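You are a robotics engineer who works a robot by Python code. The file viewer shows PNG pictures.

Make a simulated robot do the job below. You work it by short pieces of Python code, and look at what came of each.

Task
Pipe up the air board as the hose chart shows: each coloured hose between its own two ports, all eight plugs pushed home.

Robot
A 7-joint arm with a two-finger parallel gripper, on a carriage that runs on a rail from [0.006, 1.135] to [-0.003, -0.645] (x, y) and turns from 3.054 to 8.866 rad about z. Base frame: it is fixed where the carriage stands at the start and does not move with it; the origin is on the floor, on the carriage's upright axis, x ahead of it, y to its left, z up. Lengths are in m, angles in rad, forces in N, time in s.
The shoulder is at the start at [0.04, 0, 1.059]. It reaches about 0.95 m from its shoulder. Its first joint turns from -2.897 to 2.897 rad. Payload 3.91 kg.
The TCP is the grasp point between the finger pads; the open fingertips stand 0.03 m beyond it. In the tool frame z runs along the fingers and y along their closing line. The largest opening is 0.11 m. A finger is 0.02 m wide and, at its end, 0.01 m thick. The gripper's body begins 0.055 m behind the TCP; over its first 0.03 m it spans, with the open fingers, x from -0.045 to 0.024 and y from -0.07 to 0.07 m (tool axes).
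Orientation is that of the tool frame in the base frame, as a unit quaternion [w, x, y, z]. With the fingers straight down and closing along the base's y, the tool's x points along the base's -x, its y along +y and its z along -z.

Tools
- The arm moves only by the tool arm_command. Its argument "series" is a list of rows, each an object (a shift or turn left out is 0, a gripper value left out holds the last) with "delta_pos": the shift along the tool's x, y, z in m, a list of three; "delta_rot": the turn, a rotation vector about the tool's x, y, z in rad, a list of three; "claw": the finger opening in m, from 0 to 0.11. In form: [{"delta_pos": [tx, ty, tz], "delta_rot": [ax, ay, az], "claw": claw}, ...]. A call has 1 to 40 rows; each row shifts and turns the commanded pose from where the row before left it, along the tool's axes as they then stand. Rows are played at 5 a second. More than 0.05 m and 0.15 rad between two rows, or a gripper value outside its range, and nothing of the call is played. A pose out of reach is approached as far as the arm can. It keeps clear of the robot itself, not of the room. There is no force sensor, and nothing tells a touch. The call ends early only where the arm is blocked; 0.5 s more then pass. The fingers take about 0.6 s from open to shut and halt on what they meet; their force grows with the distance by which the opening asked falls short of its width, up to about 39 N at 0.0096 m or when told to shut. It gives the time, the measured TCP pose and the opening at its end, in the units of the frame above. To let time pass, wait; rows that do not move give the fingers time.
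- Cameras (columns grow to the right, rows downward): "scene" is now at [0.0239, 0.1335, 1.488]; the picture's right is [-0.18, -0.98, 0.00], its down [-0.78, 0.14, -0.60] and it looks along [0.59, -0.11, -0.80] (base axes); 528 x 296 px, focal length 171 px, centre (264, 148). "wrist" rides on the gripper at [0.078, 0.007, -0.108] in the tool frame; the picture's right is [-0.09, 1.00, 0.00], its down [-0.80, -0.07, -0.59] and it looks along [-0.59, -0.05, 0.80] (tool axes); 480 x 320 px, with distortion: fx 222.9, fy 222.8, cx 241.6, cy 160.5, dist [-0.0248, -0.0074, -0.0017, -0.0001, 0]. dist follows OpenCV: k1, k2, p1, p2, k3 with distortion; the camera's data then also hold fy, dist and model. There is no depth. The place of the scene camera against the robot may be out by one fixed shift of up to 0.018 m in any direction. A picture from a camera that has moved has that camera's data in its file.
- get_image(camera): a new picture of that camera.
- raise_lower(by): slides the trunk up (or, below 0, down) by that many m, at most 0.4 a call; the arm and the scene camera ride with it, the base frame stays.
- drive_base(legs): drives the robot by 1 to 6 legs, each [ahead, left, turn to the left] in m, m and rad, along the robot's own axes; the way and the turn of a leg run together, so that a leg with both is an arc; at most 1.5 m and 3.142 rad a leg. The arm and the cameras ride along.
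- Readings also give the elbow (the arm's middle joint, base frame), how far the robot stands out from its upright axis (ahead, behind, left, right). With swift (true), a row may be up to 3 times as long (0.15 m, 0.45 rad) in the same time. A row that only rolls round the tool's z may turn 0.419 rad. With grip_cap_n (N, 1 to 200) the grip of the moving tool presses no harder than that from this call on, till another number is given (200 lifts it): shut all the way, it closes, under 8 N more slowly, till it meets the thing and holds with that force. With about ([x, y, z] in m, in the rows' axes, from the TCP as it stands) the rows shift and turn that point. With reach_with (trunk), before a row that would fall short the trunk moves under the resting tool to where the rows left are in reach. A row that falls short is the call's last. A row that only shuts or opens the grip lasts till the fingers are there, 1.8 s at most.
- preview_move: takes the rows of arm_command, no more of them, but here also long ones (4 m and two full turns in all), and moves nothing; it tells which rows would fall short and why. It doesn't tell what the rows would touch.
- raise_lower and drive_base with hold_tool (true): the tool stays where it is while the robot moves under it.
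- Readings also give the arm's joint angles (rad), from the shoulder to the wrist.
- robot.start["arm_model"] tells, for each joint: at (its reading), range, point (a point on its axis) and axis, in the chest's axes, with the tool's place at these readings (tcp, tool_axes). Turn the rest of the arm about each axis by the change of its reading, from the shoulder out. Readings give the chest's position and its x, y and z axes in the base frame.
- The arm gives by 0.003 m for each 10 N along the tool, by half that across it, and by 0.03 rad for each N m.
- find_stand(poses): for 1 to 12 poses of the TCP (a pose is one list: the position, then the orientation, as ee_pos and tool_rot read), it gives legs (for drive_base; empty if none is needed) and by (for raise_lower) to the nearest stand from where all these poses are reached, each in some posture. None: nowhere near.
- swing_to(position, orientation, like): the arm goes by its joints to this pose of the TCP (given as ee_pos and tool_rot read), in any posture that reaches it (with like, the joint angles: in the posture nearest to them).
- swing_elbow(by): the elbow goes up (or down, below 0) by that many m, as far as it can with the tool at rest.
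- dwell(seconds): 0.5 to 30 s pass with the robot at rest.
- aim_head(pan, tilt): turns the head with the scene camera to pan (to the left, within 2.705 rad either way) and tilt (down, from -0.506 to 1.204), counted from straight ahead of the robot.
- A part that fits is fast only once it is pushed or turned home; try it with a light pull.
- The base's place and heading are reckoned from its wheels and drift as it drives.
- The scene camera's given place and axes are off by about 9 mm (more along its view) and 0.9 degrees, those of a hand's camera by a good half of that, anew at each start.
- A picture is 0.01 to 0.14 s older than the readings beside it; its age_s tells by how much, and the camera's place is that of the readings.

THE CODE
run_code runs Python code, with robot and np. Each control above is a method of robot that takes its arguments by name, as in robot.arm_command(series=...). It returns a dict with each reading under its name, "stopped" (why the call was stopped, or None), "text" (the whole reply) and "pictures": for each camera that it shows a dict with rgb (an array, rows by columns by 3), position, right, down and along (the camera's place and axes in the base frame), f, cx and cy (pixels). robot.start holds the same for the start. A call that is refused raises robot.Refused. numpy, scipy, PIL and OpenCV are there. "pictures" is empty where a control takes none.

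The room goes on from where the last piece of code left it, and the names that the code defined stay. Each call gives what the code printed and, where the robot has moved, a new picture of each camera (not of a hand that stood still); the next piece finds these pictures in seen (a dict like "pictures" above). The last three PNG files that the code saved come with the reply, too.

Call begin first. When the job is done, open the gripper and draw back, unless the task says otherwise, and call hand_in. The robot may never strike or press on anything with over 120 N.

Request:
begin()

```text
The code runs in /workdir/runs/start0.
time_s: 0.0
ee_pos: [0.3323, -0.3092, 1.1806]
tool_rot: [0.0, 0.001, 1.0, 0.0]
grip_width: 0.1099
joint angles: [0.728, 0.077, -0.089, 1.735, 0.007, 1.33, -0.819]
elbow: [0.0873, -0.0462, 1.4333]
trunk travel left (down, up): [-0.504, 0.086]
robot x, y, heading: [0.0017, -0.0007, 0.0]
stands out: [0.388, 0.209, 1.346, 0.855]
chest position: [0.0004, -0.0002, 1.0596]
chest axes: [[1.0, 0.0, 0.0], [0.0, 1.0, 0.0], [0.0, 0.0, 1.0]]
head pan, tilt: [-0.178, 0.923]
at 0 s; pictures: scene, wrist
```

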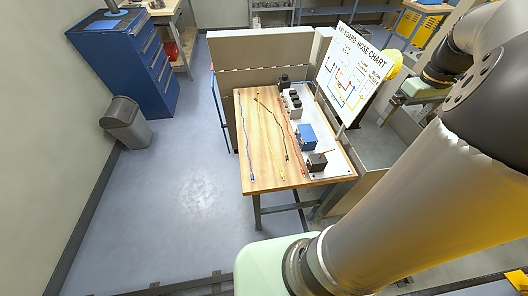

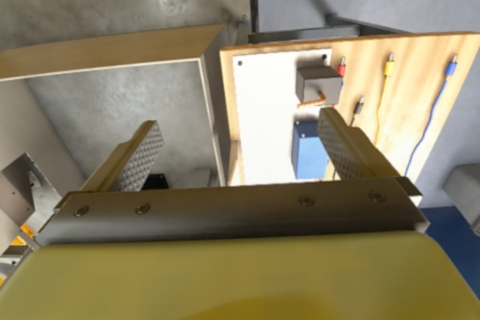

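```python
import pprint
s=robot.start
for k,v in s.items():
    if k not in('pictures',): print(k, v)
for c,p in s['pictures'].items():
    print(c,{k:(v if k!='rgb' else v.shape) for k,v in p.items()})
from PIL import Image
im=Image.fromarray(s['pictures']['scene']['rgb']).crop((200,0,420,220)).resize((1100,1100),Image.LANCZOS); im.save('a.png')
print([m for m in dir(robot) if not m.startswith('_')])
```

```text
stopped None
text time_s: 0.0
ee_pos: [0.3323, -0.3092, 1.1806]
tool_rot: [0.0, 0.001, 1.0, 0.0]
grip_width: 0.1099
joint angles: [0.728, 0.077, -0.089, 1.735, 0.007, 1.33, -0.819]
elbow: [0.0873, -0.0462, 1.4333]
trunk travel left (down, up): [-0.504, 0.086]
robot x, y, heading: [0.0017, -0.0007, 0.0]
stands out: [0.388, 0.209, 1.346, 0.855]
chest position: [0.0004, -0.0002, 1.0596]
chest axes: [[1.0, 0.0, 0.0], [0.0, 1.0, 0.0], [0.0, 0.0, 1.0]]
head pan, tilt: [-0.178, 0.923]
time_s 0.0
ee_pos [0.3323, -0.3092, 1.1806]
tool_rot [0.0, 0.001, 1.0, 0.0]
grip_width 0.1099
joint angles [0.728, 0.077, -0.089, 1.735, 0.007, 1.33, -0.819]
elbow [0.0873, -0.0462, 1.4333]
trunk travel left (down, up) [-0.504, 0.086]
robot x, y, heading [0.0017, -0.0007, 0.0]
stands out [0.388, 0.209, 1.346, 0.855]
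chest position [0.0004, -0.0002, 1.0596]
chest axes [[1.0, 0.0, 0.0], [0.0, 1.0, 0.0], [0.0, 0.0, 1.0]]
head pan, tilt [-0.178, 0.923]
arm_model {'at': [0.7285, 0.07732, -0.08954, 1.73451, 0.00716, 1.32994, -0.81926], 'range': [[-2.86234, 2.86234], [-1.46608, 2.05949], [-2.56563, 2.56563], [0.03491, 2.56563], [-2.86234, 2.86234], [-2.00713, 2.00713], [-3.00197, 3.00197]], 'point': [[0.04, 0.0, -0.16], [0.04, 0.0, 0.0], [0.0466, -0.0059, 0.1137], [0.0877, -0.047, 0.376], [0.1704, -0.1352, 0.3852], [0.3327, -0.3089, 0.3268], [0.3327, -0.3089, 0.2568]], 'axis': [[0.0, 0.0, -1.0], [0.6657, 0.7462, 0.0], [0.0576, -0.0514, 0.997], [0.7295, 0.6839, -0.0069], [0.663, -0.7096, -0.2384], [0.7307, 0.6827, 0.0], [0.0001, 0.0, -1.0]], 'slides': [False, False, False, False, False, False, False], 'tcp': [0.3327, -0.3089, 0.1218], 'tool_axes': [[-1.0, 0.0, -0.0001], [0.0, 1.0, 0.0], [0.0001, 0.0, -1.0]]}
scene {'position': array([0.0239, 0.1335, 1.488 ]), 'right': array([-0.1777, -0.9841,  0.    ]), 'down': array([-0.7845,  0.1416, -0.6037]), 'along': array([ 0.5941, -0.1072, -0.7972]), 'f': 171.3, 'cx': 264.0, 'cy': 148.0, 'age_s': 0.048, 'rgb': (296, 528, 3)}
wrist {'position': array([ 0.2544, -0.3026,  1.2894]), 'right': array([ 0.0851,  0.9964, -0.0011]), 'down': array([ 0.8019, -0.0679,  0.5935]), 'along': array([ 0.5913, -0.0514, -0.8048]), 'f': 222.9, 'cx': 241.6, 'cy': 160.5, 'fy': 222.8, 'dist': array([-0.0248, -0.0074, -0.0017, -0.0001,  0.    ]), 'model': 'radial', 'age_s': 0.031, 'rgb': (320, 480, 3)}
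['Refused', 'start']
at 0 s; pictures: a.png
```

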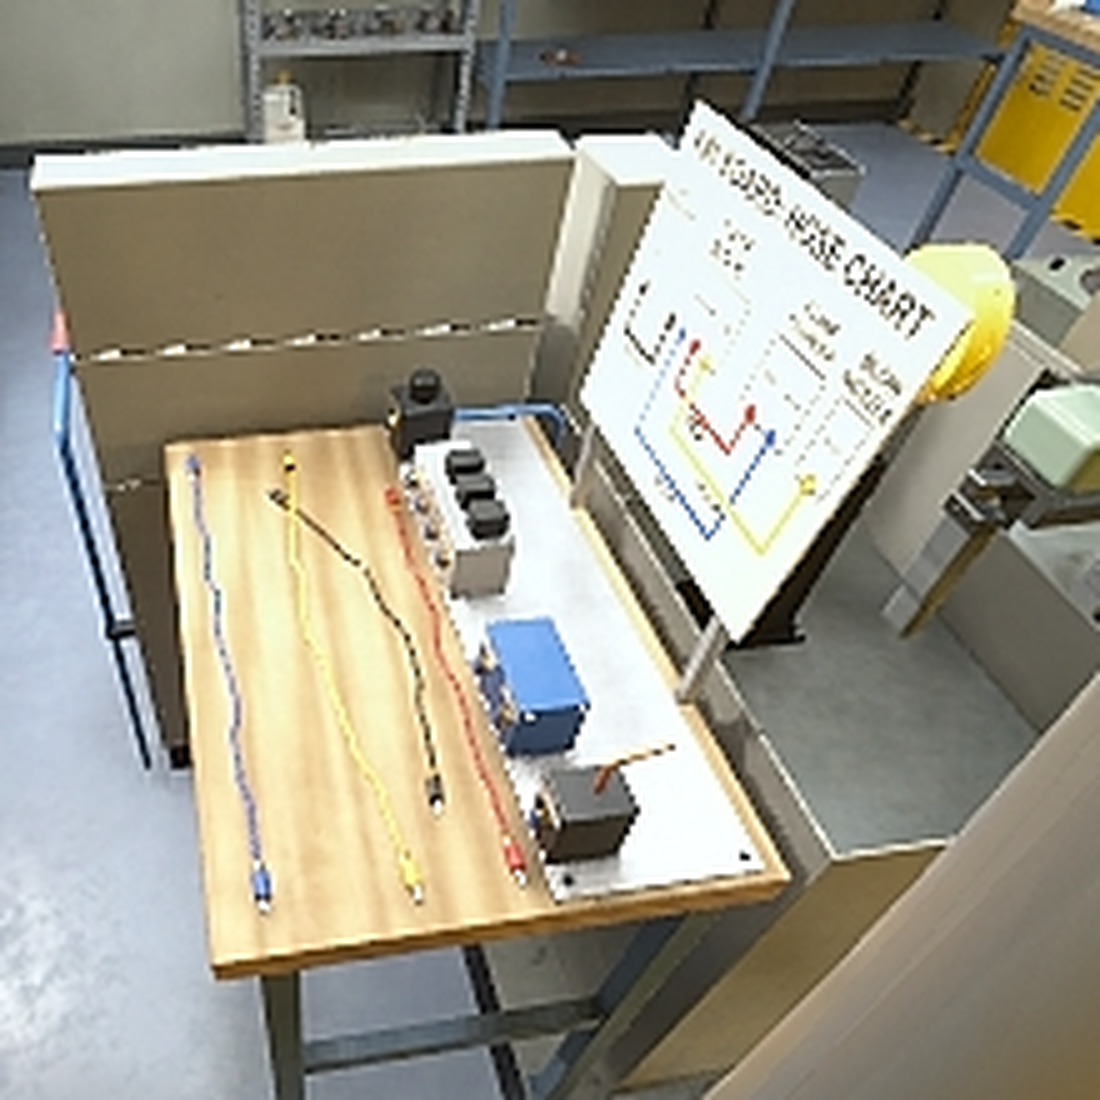

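```python
import cv2, time
from scipy.spatial.transform import Rotation as Rot
from PIL import Image, ImageDraw
def Kmat(p): return np.array([[p['f'],0,p['cx']],[0,p.get('fy',p['f']),p['cy']],[0,0,1.]])
def Rcam(p):
    R=np.array([p['right'],p['down'],p['along']]).T
    u,_,vt=np.linalg.svd(R); return u@vt
def ray(p,u,v):
    d=np.array(p.get('dist',np.zeros(5)),float)
    x=cv2.undistortPoints(np.array([[[u,v]]],float),Kmat(p),d)[0,0]
    r=Rcam(p)@np.array([x[0],x[1],1.]); return np.array(p['position']),r/np.linalg.norm(r)
def proj(p,X):
    X=np.atleast_2d(np.array(X,float))
    Xc=(X-p['position'])@Rcam(p)
    d=np.array(p.get('dist',np.zeros(5)),float)
    uv,_=cv2.projectPoints(Xc,np.zeros(3),np.zeros(3),Kmat(p),d)
    return uv[:,0]
def onz(p,u,v,z):
    o,r=ray(p,u,v); return o+r*(z-o[2])/r[2]
def tri(obs):
    A=np.zeros((3,3));b=np.zeros(3);rs=[]
    for p,u,v in obs:
        o,r=ray(p,u,v);M=np.eye(3)-np.outer(r,r);A+=M;b+=M@o;rs.append((o,M))
    X=np.linalg.solve(A,b)
    return X,[round(float(np.linalg.norm(M@(X-o))),4) for o,M in rs]
np.set_printoptions(precision=4,suppress=True,linewidth=150)
S=s['pictures']['scene'];W=s['pictures']['wrist']
def sc(x,y): return (S,200+x/5-0.5,y/5-0.5)
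print('near right',tri([sc(788,878),(W,221,47)]))
print('near left',tri([sc(214,968),(W,479,33)]))
print('blue plug',tri([sc(262,885),(W,451,68)]))
print('yel plug',tri([sc(412,875),(W,389,68)]))
print('screw',tri([sc(745,856),(W,240,63)]))
for z in (0.72,0.75,0.78):
    print(z,[onz(*sc(*q),z) for q in [(788,878),(214,968),(166,443),(530,418)]])
```

```text
near right (array([ 0.3271, -0.3557,  0.7798]), [0.0073, 0.0073])
near left (array([0.3341, 0.176 , 0.7851]), [0.0083, 0.0083])
blue plug (array([0.3958, 0.1246, 0.8059]), [0.0091, 0.0091])
yel plug (array([ 0.386 , -0.0096,  0.8028]), [0.0116, 0.0116])
screw (array([ 0.3551, -0.3199,  0.7912]), [0.0114, 0.0114])
0.72 [array([ 0.3452, -0.3996,  0.72  ]), array([0.3533, 0.1774, 0.72  ]), array([1.2044, 0.1637, 0.72  ]), array([ 1.1699, -0.406 ,  0.72  ])]
0.75 [array([ 0.3326, -0.3788,  0.75  ]), array([0.3404, 0.1757, 0.75  ]), array([1.1583, 0.1625, 0.75  ]), array([ 1.1252, -0.3849,  0.75  ])]
0.78 [array([ 0.3201, -0.358 ,  0.78  ]), array([0.3275, 0.174 , 0.78  ]), array([1.1122, 0.1613, 0.78  ]), array([ 1.0804, -0.3638,  0.78  ])]
at 0 s; pictures: none, as the robot has not moved
```

```python
def q2R(q): return Rot.from_quat([q[1],q[2],q[3],q[0]]).as_matrix()
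def R2q(R):
    q=Rot.from_matrix(R).as_quat(); return [float(q[3]),float(q[0]),float(q[1]),float(q[2])]
ST={'r':robot.start}
def upd(r):
    if 'ee_pos' in r: ST['r']=r
    if r.get('stopped'): print('STOPPED:',r['stopped'])
    return r
def cur(): return np.array(ST['r']['ee_pos'],float),q2R(ST['r']['tool_rot'])
def toolR(az,tilt=0,side=0):
    # az: heading (deg) of the tool's -x (the way the camera faces); tilt: fingers swing up toward that heading; side: turn about that heading
    a=np.radians(az); f=np.array([np.cos(a),np.sin(a),0.])
    x=-f; z=np.array([0,0,-1.]); y=np.cross(z,x)
    R=np.array([x,y,z]).T@Rot.from_rotvec([0,-np.radians(tilt),0]).as_matrix()
    return Rot.from_rotvec(f*np.radians(side)).as_matrix()@R
def mkrows(p0,R0,p1,R1,ds=0.04,da=0.13,claw=None):
    rv=Rot.from_matrix(R0.T@R1).as_rotvec()
    n=max(1,int(np.ceil(max(np.linalg.norm(p1-p0)/ds,np.linalg.norm(rv)/da))))
    rows=[];R=R0.copy()
    for i in range(n):
        row={'delta_pos':[float(v) for v in R.T@(p1-p0)/n],'delta_rot':[float(v) for v in rv/n]}
        if claw is not None: row['claw']=claw
        rows.append(row); R=R@Rot.from_rotvec(rv/n).as_matrix()
    return rows
def rep():
    r=ST['r']; print('t',r['time_s'],'pos',r['ee_pos'],'q',r['tool_rot'],'w',r['grip_width'],'j',r['joint angles'],'elb',r['elbow'],'chest',r['chest position'])
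def go(p1,R1=None,ds=0.04,da=0.13,claw=None,quiet=False,**kw):
    p0,R0=cur(); p1=np.array(p1,float)
    if R1 is None: R1=R0
    rows=mkrows(p0,R0,p1,R1,ds,da,claw)
    for i in range(0,len(rows),40):
        r=upd(robot.arm_command(series=rows[i:i+40],**kw))
        if r.get('stopped'): break
    p,R=cur()
    if not quiet: print('go err mm',(p-p1)*1000,'deg',np.degrees(Rot.from_matrix(R@R1.T).as_rotvec()))
    return r
def prev(p1,R1):
    p0,R0=cur()
    r=robot.preview_move(series=mkrows(p0,R0,np.array(p1,float),R1,0.12,0.3)); return r['text']
PIC={}
def snap(name,cam='wrist'):
    r=robot.get_image(camera=cam); p=r['pictures'][cam]; p=dict(p)
    if 'ee_pos' in r: ST['r']=r
    p['tcp'],p['R']=cur(); PIC[name]=p; return p
def show(p,fn='a.png',box=None,k=3,flip=False,grid=0):
    im=Image.fromarray(p['rgb'])
    if box is None: box=(0,0,im.width,im.height)
    im=im.crop(box); im=im.resize((im.width*k,im.height*k),Image.BICUBIC)
    if grid:
        d=ImageDraw.Draw(im)
        for u in range((box[0]//grid+1)*grid,box[2],grid):
            x=(u-box[0]+.5)*k; d.line([(x,0),(x,8)],fill=(255,0,255)); d.text((x+2,8),str(u),fill=(255,0,255))
        for v in range((box[1]//grid+1)*grid,box[3],grid):
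            y=(v-box[1]+.5)*k; d.line([(0,y),(8,y)],fill=(255,0,255)); d.text((10,y-4),str(v),fill=(255,0,255))
    if flip: im=im.rotate(180)
    im.save(fn); return im
print(prev([0.4,0.0,1.2],toolR(0)))
print(prev([0.62,0.0,1.1],toolR(-90,30)))
r=robot.get_image(camera='wrist'); print(r.keys(), r['text'])
```

```text
every row is in reach
every row is in reach
dict_keys(['stopped', 'text', 'taken', 'pictures']) taken
at 0 s; pictures: scene, wrist
```

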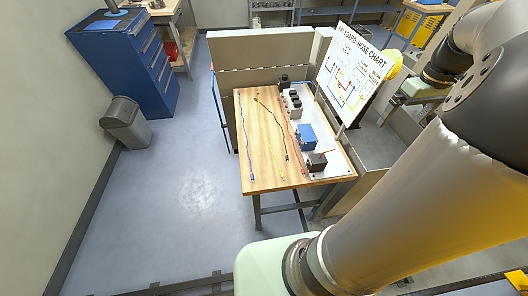

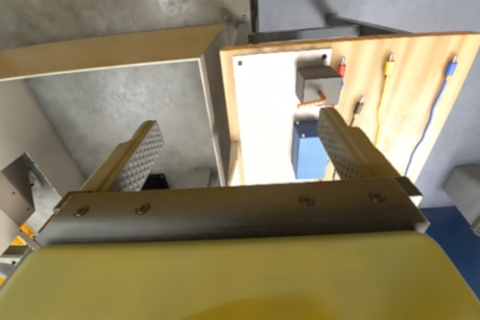

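```python
go([0.42,0.0,1.2],toolR(0)); rep()
snap('top0')
go([0.66,-0.08,1.08],toolR(-90,65)); rep()
p=snap('chart'); show(p,flip=True)
```

```text
go err mm [ 1.2  2.3 -0.6] deg [-0.2292  0.      0.1146]
t 2.2 pos [0.4212, 0.0023, 1.1994] q [0.0, -0.001, 1.0, -0.002] w 0.1099 j [0.318, -0.049, 0.314, 1.824, 0.012, 1.365, -0.007] elb [0.0631, 0.0065, 1.4419] chest [0.0002, -0.0003, 1.0596]
go err mm [-0.9 -1.1  2.4] deg [ 0.2503  0.0309 -0.4041]
t 5.7 pos [0.6591, -0.0811, 1.0824] q [0.377, 0.599, 0.595, -0.38] w 0.1099 j [-0.106, 0.775, 0.105, 1.283, -1.161, 1.55, 2.098] elb [0.3325, 0.0369, 1.3038] chest [0.0001, -0.0003, 1.0593]
at 6 s; pictures: scene, wrist, a.png
```

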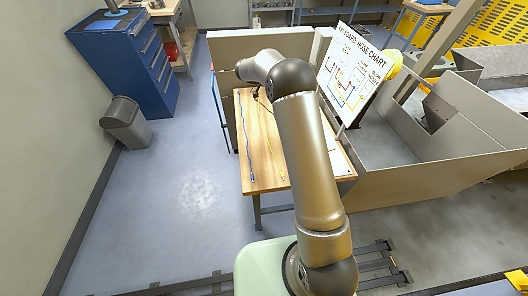

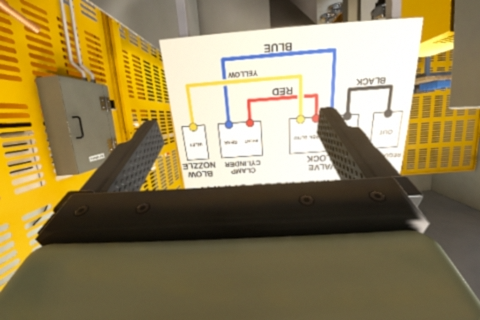

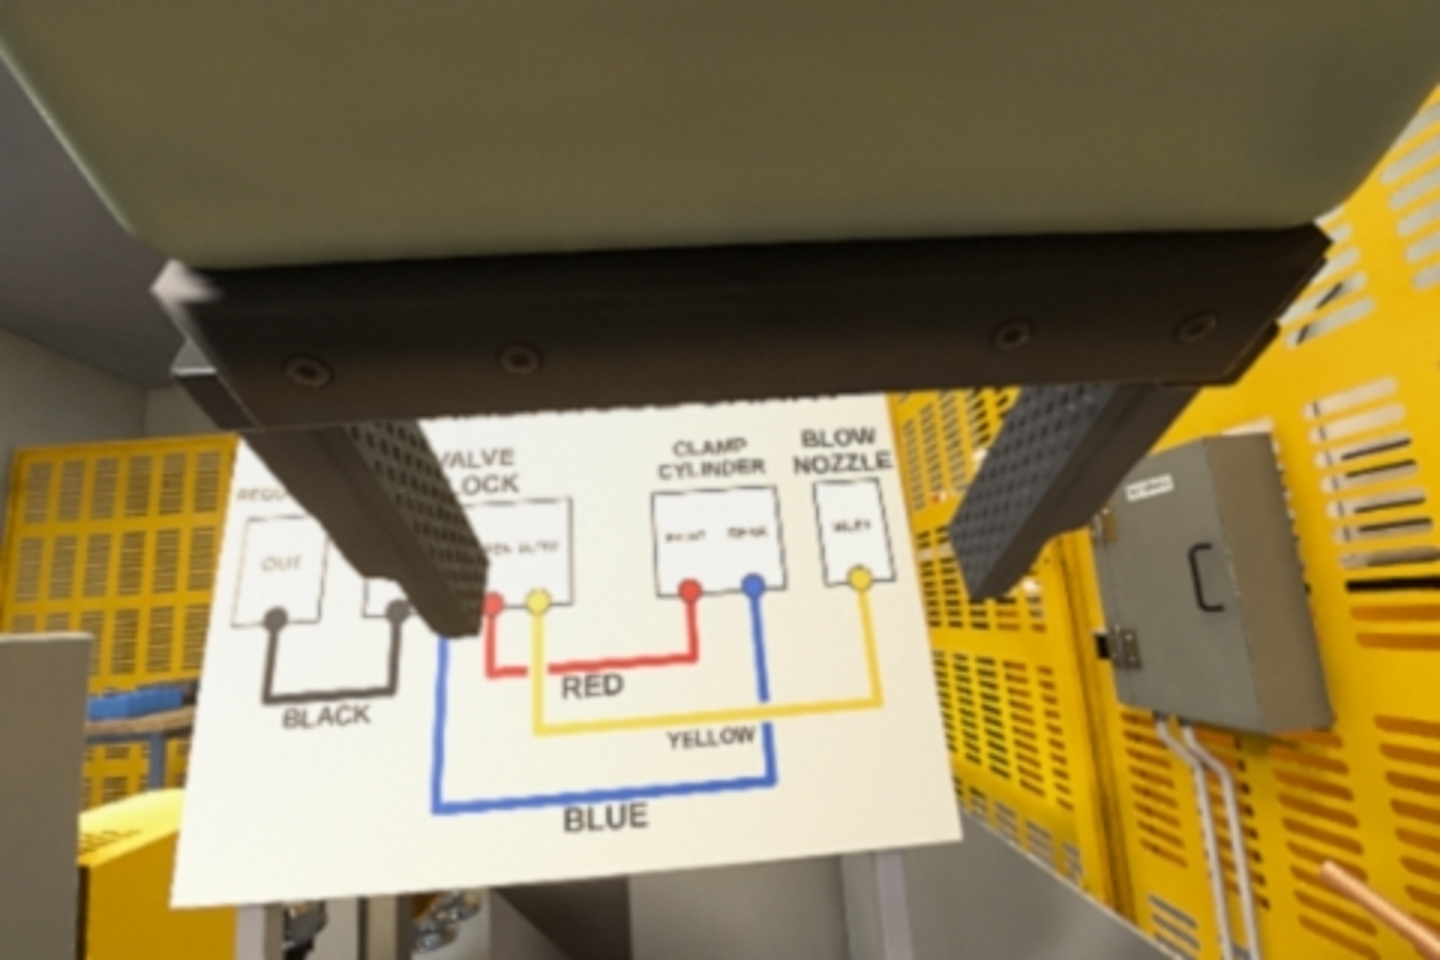

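```python
go([0.77,-0.2,1.11],toolR(-90,65)); rep()
p=snap('chart2'); show(p,'a.png',box=(60,0,420,200),k=4,flip=True)
go([0.62,-0.2,1.11],toolR(-90,65)); rep()
p=snap('chart3'); show(p,'b.png',box=(60,0,420,200),k=4,flip=True)
```

```text
go err mm [ 0.   0.3 -1.1] deg [0.1135 0.2424 0.2297]
t 7.2 pos [0.77, -0.1997, 1.1089] q [0.379, 0.595, 0.599, -0.38] w 0.1099 j [0.028, 1.232, 0.047, 0.312, -1.176, 1.569, 1.536] elb [0.4119, -0.0095, 1.1508] chest [0.0003, -0.0001, 1.0593]
go err mm [-1.7  1.5  1.8] deg [-0.2903 -0.2485  0.0623]
t 8.6 pos [0.6183, -0.1985, 1.1118] q [0.383, 0.596, 0.595, -0.38] w 0.1099 j [0.075, 0.611, 0.077, 1.499, -1.243, 1.363, 2.075] elb [0.2888, -0.0167, 1.3456] chest [0.0006, -0.0002, 1.0594]
at 9 s; pictures: scene, wrist, a.png, b.png
```

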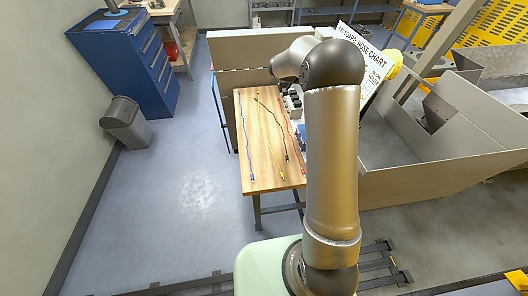

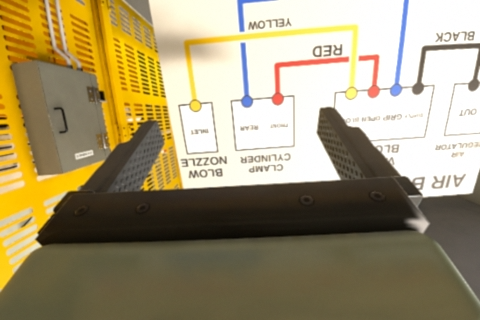

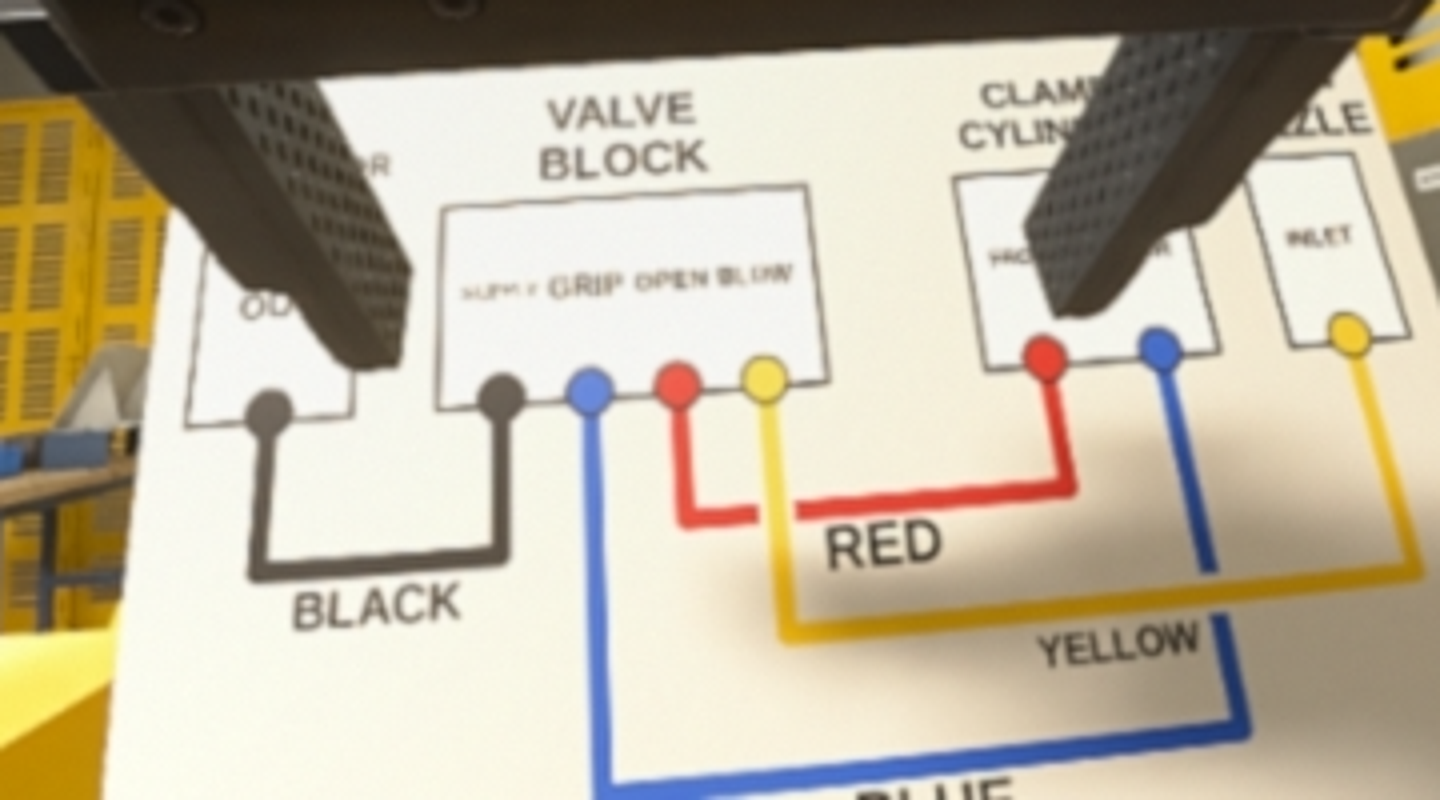

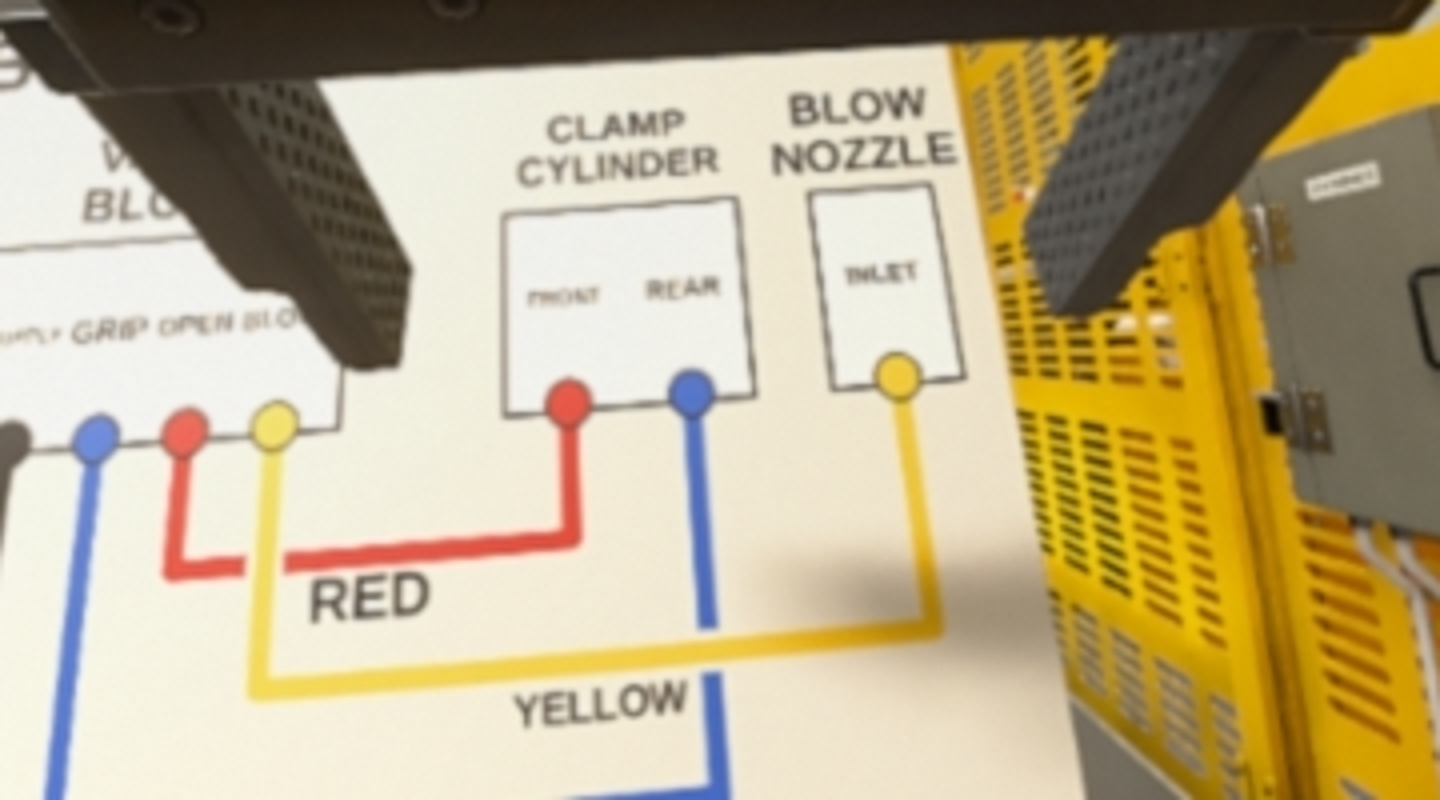

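```python
go([0.62,0.0,1.05],toolR(-90,35)); 
go([0.50,0.0,0.92],toolR(-90,35)); rep()
p=snap('b1'); show(p,'a.png',box=(0,0,480,200),k=3,flip=True)
go([0.72,0.0,0.92],toolR(-90,35)); rep()
p=snap('b2'); show(p,'b.png',box=(0,0,480,200),k=3,flip=True)
```

```text
go err mm [ 2.5 -1.6 -3.1] deg [-0.1528 -0.1831  0.2277]
go err mm [-0.6 -0.6  3.5] deg [ 0.1807  0.0529 -0.1017]
t 11.5 pos [0.4994, -0.0006, 0.9235] q [0.211, 0.675, 0.674, -0.212] w 0.1099 j [-0.023, 0.572, 0.279, 1.962, -0.883, 1.042, 2.473] elb [0.2759, 0.0165, 1.3617] chest [-0.0005, 0.0001, 1.0588]
go err mm [ 0.5  1.8 -4.1] deg [ 0.0018  0.232  -0.0731]
t 13.2 pos [0.7205, 0.0018, 0.9159] q [0.211, 0.674, 0.674, -0.214] w 0.1099 j [-0.059, 1.084, 0.253, 0.958, -0.845, 1.368, 2.056] elb [0.3928, 0.0318, 1.2066] chest [0.001, 0.0011, 1.0602]
at 13 s; pictures: scene, wrist, a.png, b.png
```

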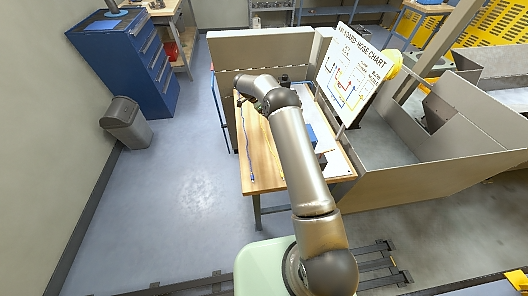

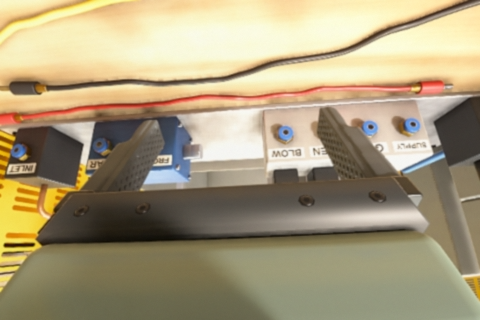

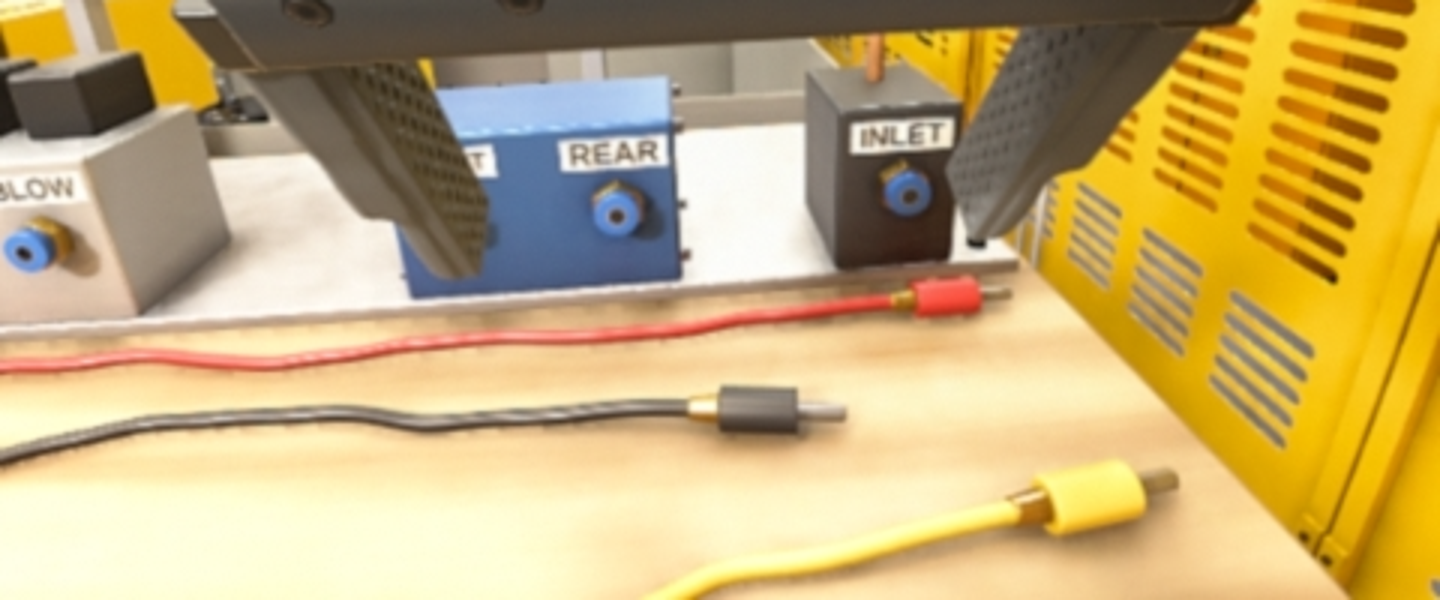

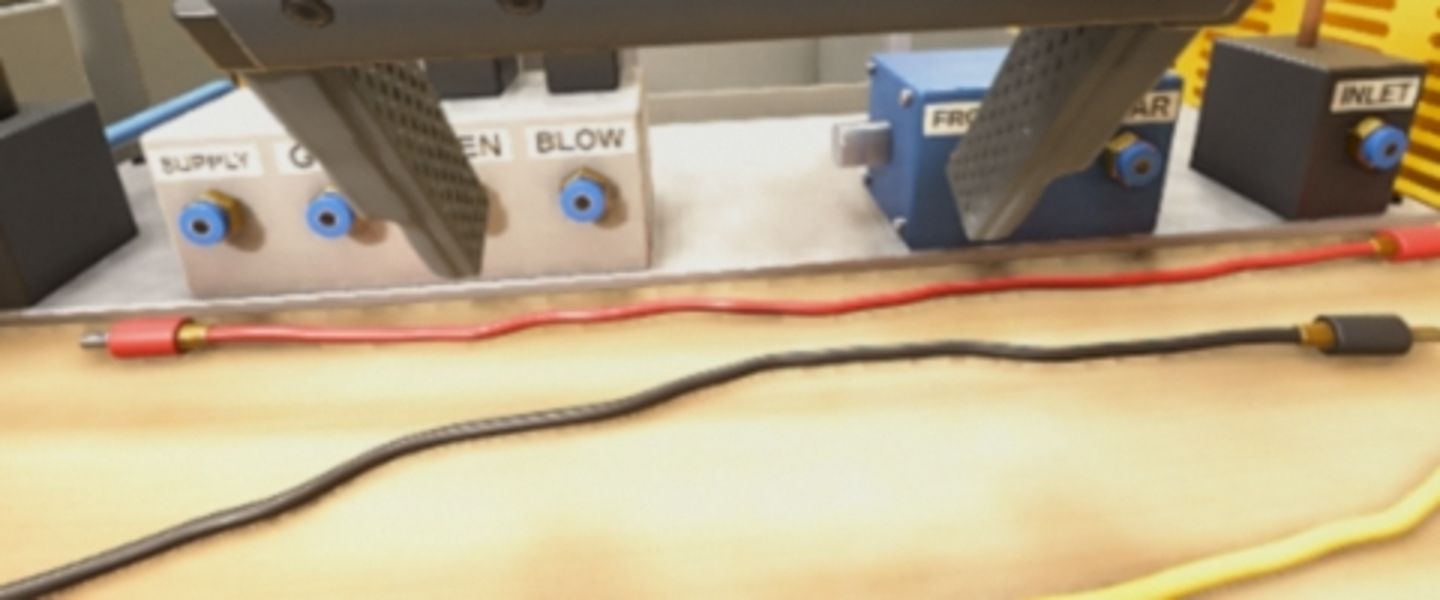

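```python
def fl(name,X,Y,box=(0,0,480,200),k=3): return (PIC[name],box[2]-X/k-0.5,box[3]-Y/k-0.5)
print('BLOW',tri([fl('b1',28,250),fl('b2',583,202)]))
print('REAR',tri([fl('b1',617,215),fl('b2',1140,165)]))
print('INLET',tri([fl('b1',907,193),fl('b2',1391,149)]))
print('black near',tri([fl('b1',758,410),fl('b2',1368,334)]))
def ony(p,u,v,y):
    o,r=ray(p,u,v); return o+r*(y-o[1])/r[1]
X=tri([fl('b1',28,250),fl('b2',583,202)])[0]
print('SUPPLY',ony(*fl('b2',202,226),X[1]),'GRIP',ony(*fl('b2',327,217),X[1]))
z=tri([fl('b1',758,410),fl('b2',1368,334)])[0][2]
print('red far',onz(*fl('b2',145,338),z),'red near',onz(*fl('b1',945,297),z),'yel near',onz(*fl('b1',1092,497),z))
for n,q in dict(bluefar=(192,465),yelfar=(289,463),blackfar=(280,497),redfar=(393,495),reg=(403,410),blacknear=(434,788),yelnear=(412,875),bluenear=(262,885)).items(): print(n,onz(*sc(*q),z if n!='reg' else X[2]))
show(PIC['top0'],'a.png',box=(0,0,480,200),k=3,flip=True)
```

```text
BLOW (array([ 0.7666, -0.1188,  0.8475]), [0.0013, 0.0013])
REAR (array([ 0.5321, -0.1219,  0.8429]), [0.0005, 0.0005])
INLET (array([ 0.4111, -0.1212,  0.842 ]), [0.0013, 0.0013])
black near (array([ 0.4847, -0.0529,  0.8012]), [0.0002, 0.0002])
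SUPPLY [ 0.9156 -0.1188  0.8478] GRIP [ 0.8666 -0.1188  0.8478]
red far [ 0.9507 -0.1152  0.8012] red near [ 0.3982 -0.1065  0.8012] yel near [ 0.3957 -0.007   0.8012]
bluefar [1.0233 0.1299 0.8012]
yelfar [1.0047 0.0019 0.8012]
blackfar [0.9348 0.0246 0.8012]
redfar [ 0.913  -0.1193  0.8012]
reg [ 1.0276 -0.1564  0.8475]
blacknear [ 0.4623 -0.0552  0.8012]
yelnear [ 0.3742 -0.0116  0.8012]
bluenear [0.3882 0.1227 0.8012]
at 13 s; pictures: a.png
```

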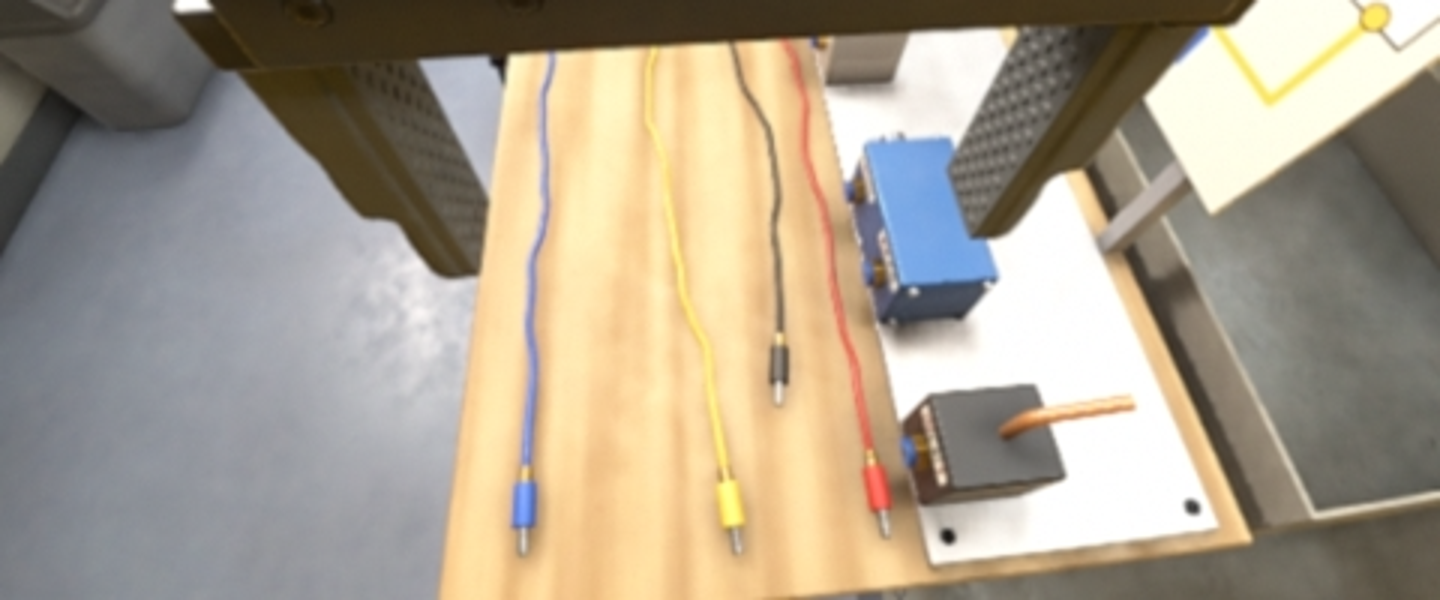

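```python
AM=robot.start['arm_model']
Q0=np.array(AM['at']);PT=np.array(AM['point']);AX=np.array(AM['axis']);AX/=np.linalg.norm(AX,axis=1)[:,None];RNG=np.array(AM['range'])
def fk(q,chest=None,full=False):
    R=np.eye(3);t=np.zeros(3);pts=[]
    for i in range(7):
        pts.append(R@PT[i]+t)
        Ri=Rot.from_rotvec(AX[i]*(q[i]-Q0[i])).as_matrix()
        t=R@(PT[i]-Ri@PT[i])+t; R=R@Ri
    c=np.array(ST['r']['chest position']) if chest is None else np.array(chest)
    p=R@np.array(AM['tcp'])+t+c; Rt=R@np.array(AM['tool_axes']).T
    return (p,Rt,np.array(pts)+c) if full else (p,Rt)
print(fk(ST['r']['joint angles'],full=True),cur())
for pos,R in [([0.85,0.0,0.95],toolR(-90,20,50)),([0.9,0.0,0.97],toolR(-90,10,60)),([0.92,0.0,1.0],toolR(-90,0,75))]:
    print(prev(pos,R))
for x in (0.92,0.95,0.97,0.985,1.0,1.03):
    print(x,robot.find_stand(poses=[[x,-0.09,0.85]+R2q(toolR(-90,0,75))])['text'])
```

```text
(array([0.7213, 0.0012, 0.9159]), array([[-0.0011,  1.    , -0.004 ],
       [ 0.8177, -0.0014, -0.5757],
       [-0.5757, -0.0039, -0.8177]]), array([[0.041 , 0.0011, 0.9002],
       [0.041 , 0.0011, 1.0602],
       [0.1416, 0.007 , 1.1135],
       [0.3928, 0.0314, 1.2057],
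       [0.5103, 0.0565, 1.189 ],
       [0.7221, 0.1192, 1.0835],
       [0.7218, 0.0789, 1.0263]])) (array([0.7205, 0.0018, 0.9159]), array([[-0.0013,  1.    , -0.004 ],
       [ 0.8192, -0.0013, -0.5735],
       [-0.5735, -0.004 , -0.8192]]))
every row is in reach
every row is in reach
every row is in reach
0.92 legs: []
by: -0.1
0.95 legs: None
by: None
0.97 legs: None
by: None
0.985 legs: None
by: None
1.0 legs: None
by: None
1.03 legs: None
by: None
at 13 s; pictures: scene, wrist
```

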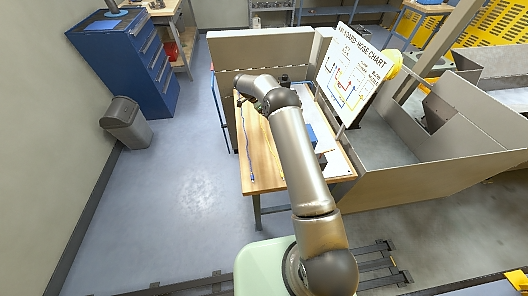

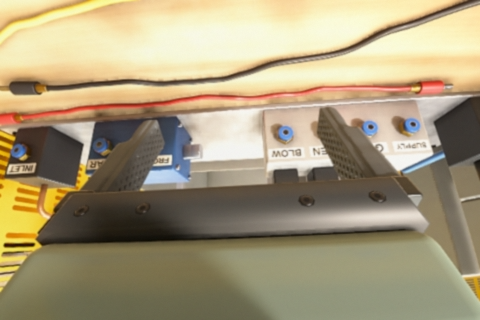

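```python
go([0.75,0.0,0.98],toolR(-90,20,20)); 
go([0.87,0.0,0.97],toolR(-90,20,50)); rep()
p=snap('r1'); show(p,'a.png',box=(0,0,480,200),k=3,flip=True)
go([0.90,0.02,1.02],toolR(-70,10,65)); rep()
p=snap('r2'); show(p,'b.png',box=(0,0,480,200),k=3,flip=True)
```

```text
go err mm [ 1.3 -0.5  0.9] deg [ 0.2989 -0.0067  0.1071]
go err mm [-1.7 -0.6  4.1] deg [ 0.1826 -0.0752 -0.1036]
t 15.9 pos [0.8683, -0.0006, 0.9741] q [0.405, 0.684, 0.578, 0.184] w 0.1099 j [-0.063, 1.031, 0.086, 1.0, -1.14, 0.529, 2.669] elb [0.3851, 0.0264, 1.2211] chest [-0.0004, 0.0008, 1.0597]
go err mm [-1.1  0.9 -1.1] deg [-0.4133 -0.391   0.101 ]
t 17.4 pos [0.8989, 0.0209, 1.0189] q [0.371, 0.517, 0.662, 0.396] w 0.1099 j [0.01, 0.984, -0.002, 1.07, -1.232, -0.162, 2.644] elb [0.3802, -0.0047, 1.2358] chest [0.0007, 0.0004, 1.0577]
at 17 s; pictures: scene, wrist, a.png, b.png
```

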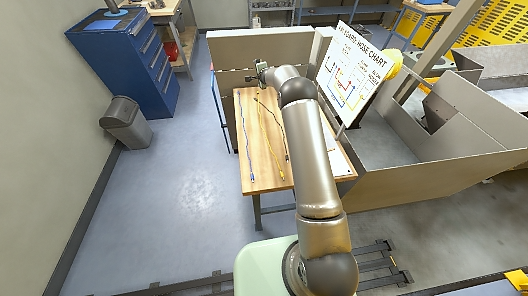

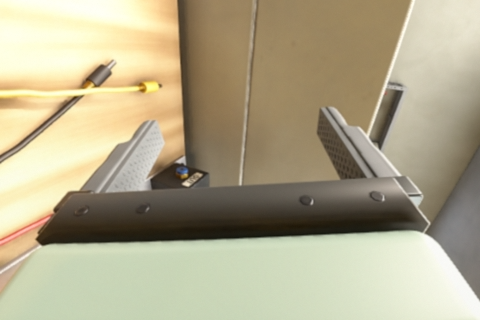

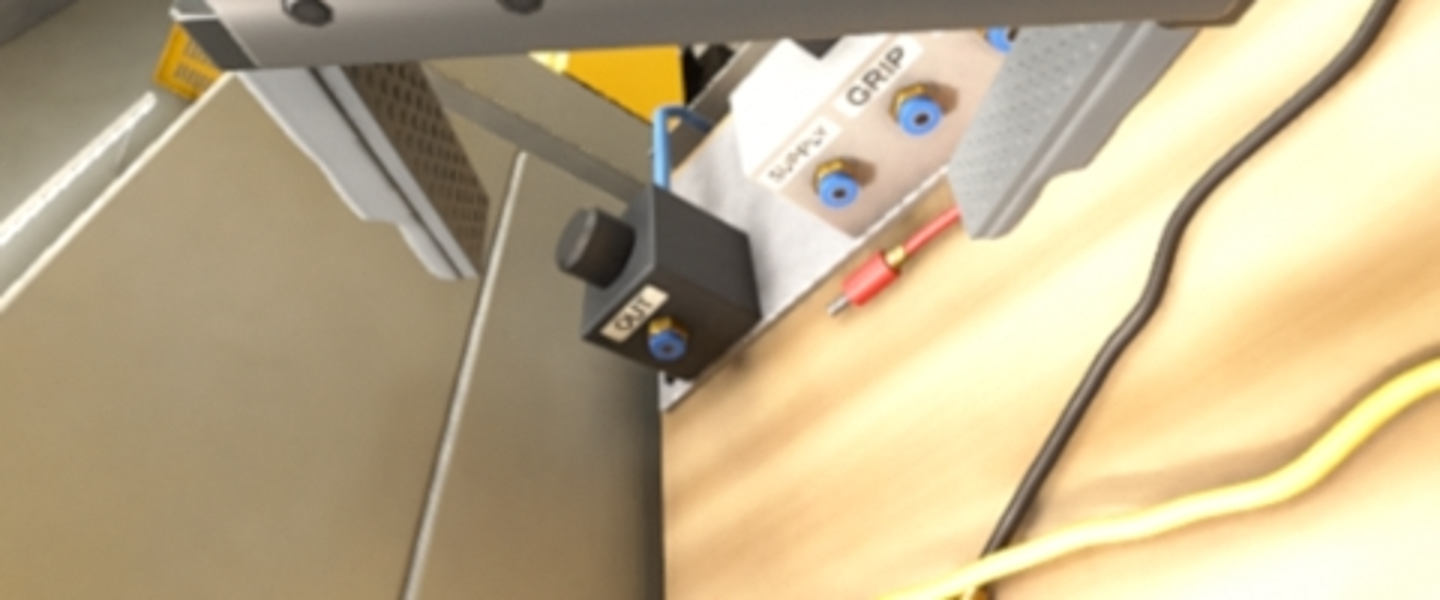

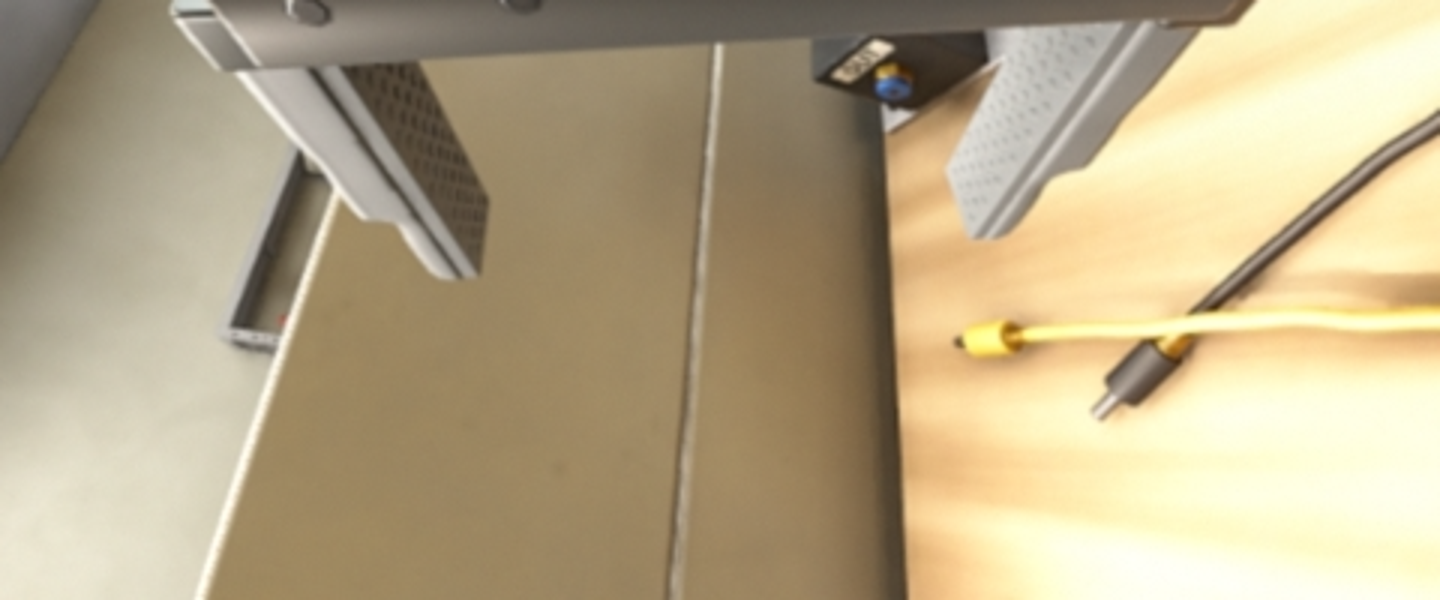

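```python
print('OUT',tri([fl('r1',668,347),fl('r2',893,89)]))
print('SUPPLY',tri([fl('r1',839,193),fl('b2',202,226)]))
print('GRIP',tri([fl('r1',922,117),fl('b2',327,217)]))
print('red far',tri([fl('r1',870,279),fl('b2',145,338)]))
print('OUT on y',ony(*fl('r1',668,347),-0.119),ony(*fl('r2',893,89),-0.119))
print('yel far',onz(*fl('r2',988,339),0.801),'black far',onz(*fl('r2',1143,372),0.801))
print('table far edge',onz(*fl('r2',900,500),0.793),onz(*fl('r1',663,500),0.793))
```

```text
OUT (array([ 1.0452, -0.1137,  0.8523]), [0.0001, 0.0001])
SUPPLY (array([ 0.9235, -0.1259,  0.8427]), [0.0023, 0.0023])
GRIP (array([ 0.871 , -0.1231,  0.8441]), [0.002, 0.002])
red far (array([ 0.9476, -0.1102,  0.8033]), [0.0012, 0.0012])
OUT on y [ 1.0508 -0.119   0.8482] [ 1.052  -0.119   0.8466]
yel far [1.049  0.0143 0.801 ] black far [0.9705 0.0378 0.801 ]
table far edge [1.1363 0.089  0.793 ] [ 1.1334 -0.0899  0.793 ]
at 17 s; pictures: none, as the robot has not moved
```

```python
go([0.75,0.02,1.02],toolR(-90,20,20)); go([0.6,0.0,0.95],toolR(-90,25,0)); rep()
for i in range(3):
    upd(robot.arm_command(series=[{}])); print(cur()[0],ST['r']['tool_rot'],ST['r']['time_s'])
R=cur()[1]
for d in ([0.001,0,0],[0.001,0,0],[0,0,0.001],[0,0,0.001],[0,0.001,0],[0,0.001,0],[-0.002,-0.002,-0.002],[0.03,0,0],[-0.03,0,0],[0,0,0.03],[0,0,-0.03]):
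    p0=cur()[0]
    upd(robot.arm_command(series=[{'delta_pos':list(map(float,R.T@np.array(d)))}])); print(d,(cur()[0]-p0)*1000,cur()[0],ST['r']['tool_rot'],ST['r']['time_s'])
print(ST['r']['text'])
```

```text
go err mm [-0.8  1.3  0.2] deg [0.0427 0.2641 0.1811]
go err mm [-3.3 -1.1 -2.8] deg [ 0.0743 -0.4309 -0.0706]
t 21.3 pos [0.5967, -0.0011, 0.9472] q [0.155, 0.691, 0.689, -0.15] w 0.1099 j [0.267, 0.75, 0.613, 1.606, -0.908, 1.197, 2.288] elb [0.3173, -0.0548, 1.3174] chest [-0.0, 0.0005, 1.0602]
[ 0.5971 -0.0013  0.9472] [0.153, 0.691, 0.69, -0.149] 21.5
[ 0.5972 -0.0012  0.9472] [0.153, 0.691, 0.69, -0.149] 21.8
[ 0.5972 -0.0011  0.9472] [0.153, 0.691, 0.69, -0.149] 22.1
[0.001, 0, 0] [4.2 0.2 0.4] [ 0.6014 -0.0009  0.9476] [0.153, 0.691, 0.69, -0.149] 22.7
[0.001, 0, 0] [1.1 0.4 0.4] [ 0.6025 -0.0005  0.948 ] [0.153, 0.692, 0.689, -0.15] 23.2
[0, 0, 0.001] [0.2 0.3 0.6] [ 0.6027 -0.0002  0.9486] [0.153, 0.692, 0.689, -0.15] 23.7
[0, 0, 0.001] [2.2 0.7 1.8] [0.6049 0.0005 0.9504] [0.153, 0.692, 0.689, -0.15] 24.3
[0, 0.001, 0] [-0.9  0.7  0.3] [0.604  0.0012 0.9507] [0.153, 0.691, 0.69, -0.149] 24.9
[0, 0.001, 0] [-0.1  0.4 -0.1] [0.6039 0.0016 0.9506] [0.153, 0.691, 0.69, -0.149] 25.5
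[-0.002, -0.002, -0.002] [-3.9 -1.9 -3. ] [ 0.6    -0.0003  0.9476] [0.153, 0.691, 0.69, -0.149] 26.1
[0.03, 0, 0] [31.2  0.9  1.1] [0.6312 0.0006 0.9487] [0.152, 0.692, 0.689, -0.15] 26.7
[-0.03, 0, 0] [-29.9   0.4  -0.2] [0.6013 0.001  0.9485] [0.154, 0.691, 0.69, -0.15] 27.3
[0, 0, 0.03] [ 0.6 -1.4 28.8] [ 0.6019 -0.0004  0.9773] [0.154, 0.69, 0.691, -0.149] 28.0
[0, 0, -0.03] [ -3.4   1.6 -31.4] [0.5985 0.0012 0.9459] [0.153, 0.692, 0.689, -0.151] 28.7
time_s: 28.7
ee_pos: [0.5985, 0.0012, 0.9459]
tool_rot: [0.153, 0.692, 0.689, -0.151]
grip_width: 0.1099
joint angles: [0.265, 0.756, 0.616, 1.597, -0.909, 1.206, 2.29]
elbow: [0.3209, -0.0511, 1.3164]
joints allow a turn about the tool's z of: [2.094, -5.411]
trunk travel left (down, up): [-0.504, 0.086]
robot x, y, heading: [0.0016, -0.0007, 0.0]
stands out: [0.67, 0.209, 1.346, 0.855]
chest position: [0.0002, 0.0009, 1.0591]
chest axes: [[1.0, 0.0, 0.0002], [0.0, 1.0, 0.0001], [-0.0002, -0.0001, 1.0]]
head pan, tilt: [-0.178, 0.923]
at 29 s; pictures: scene, wrist
```

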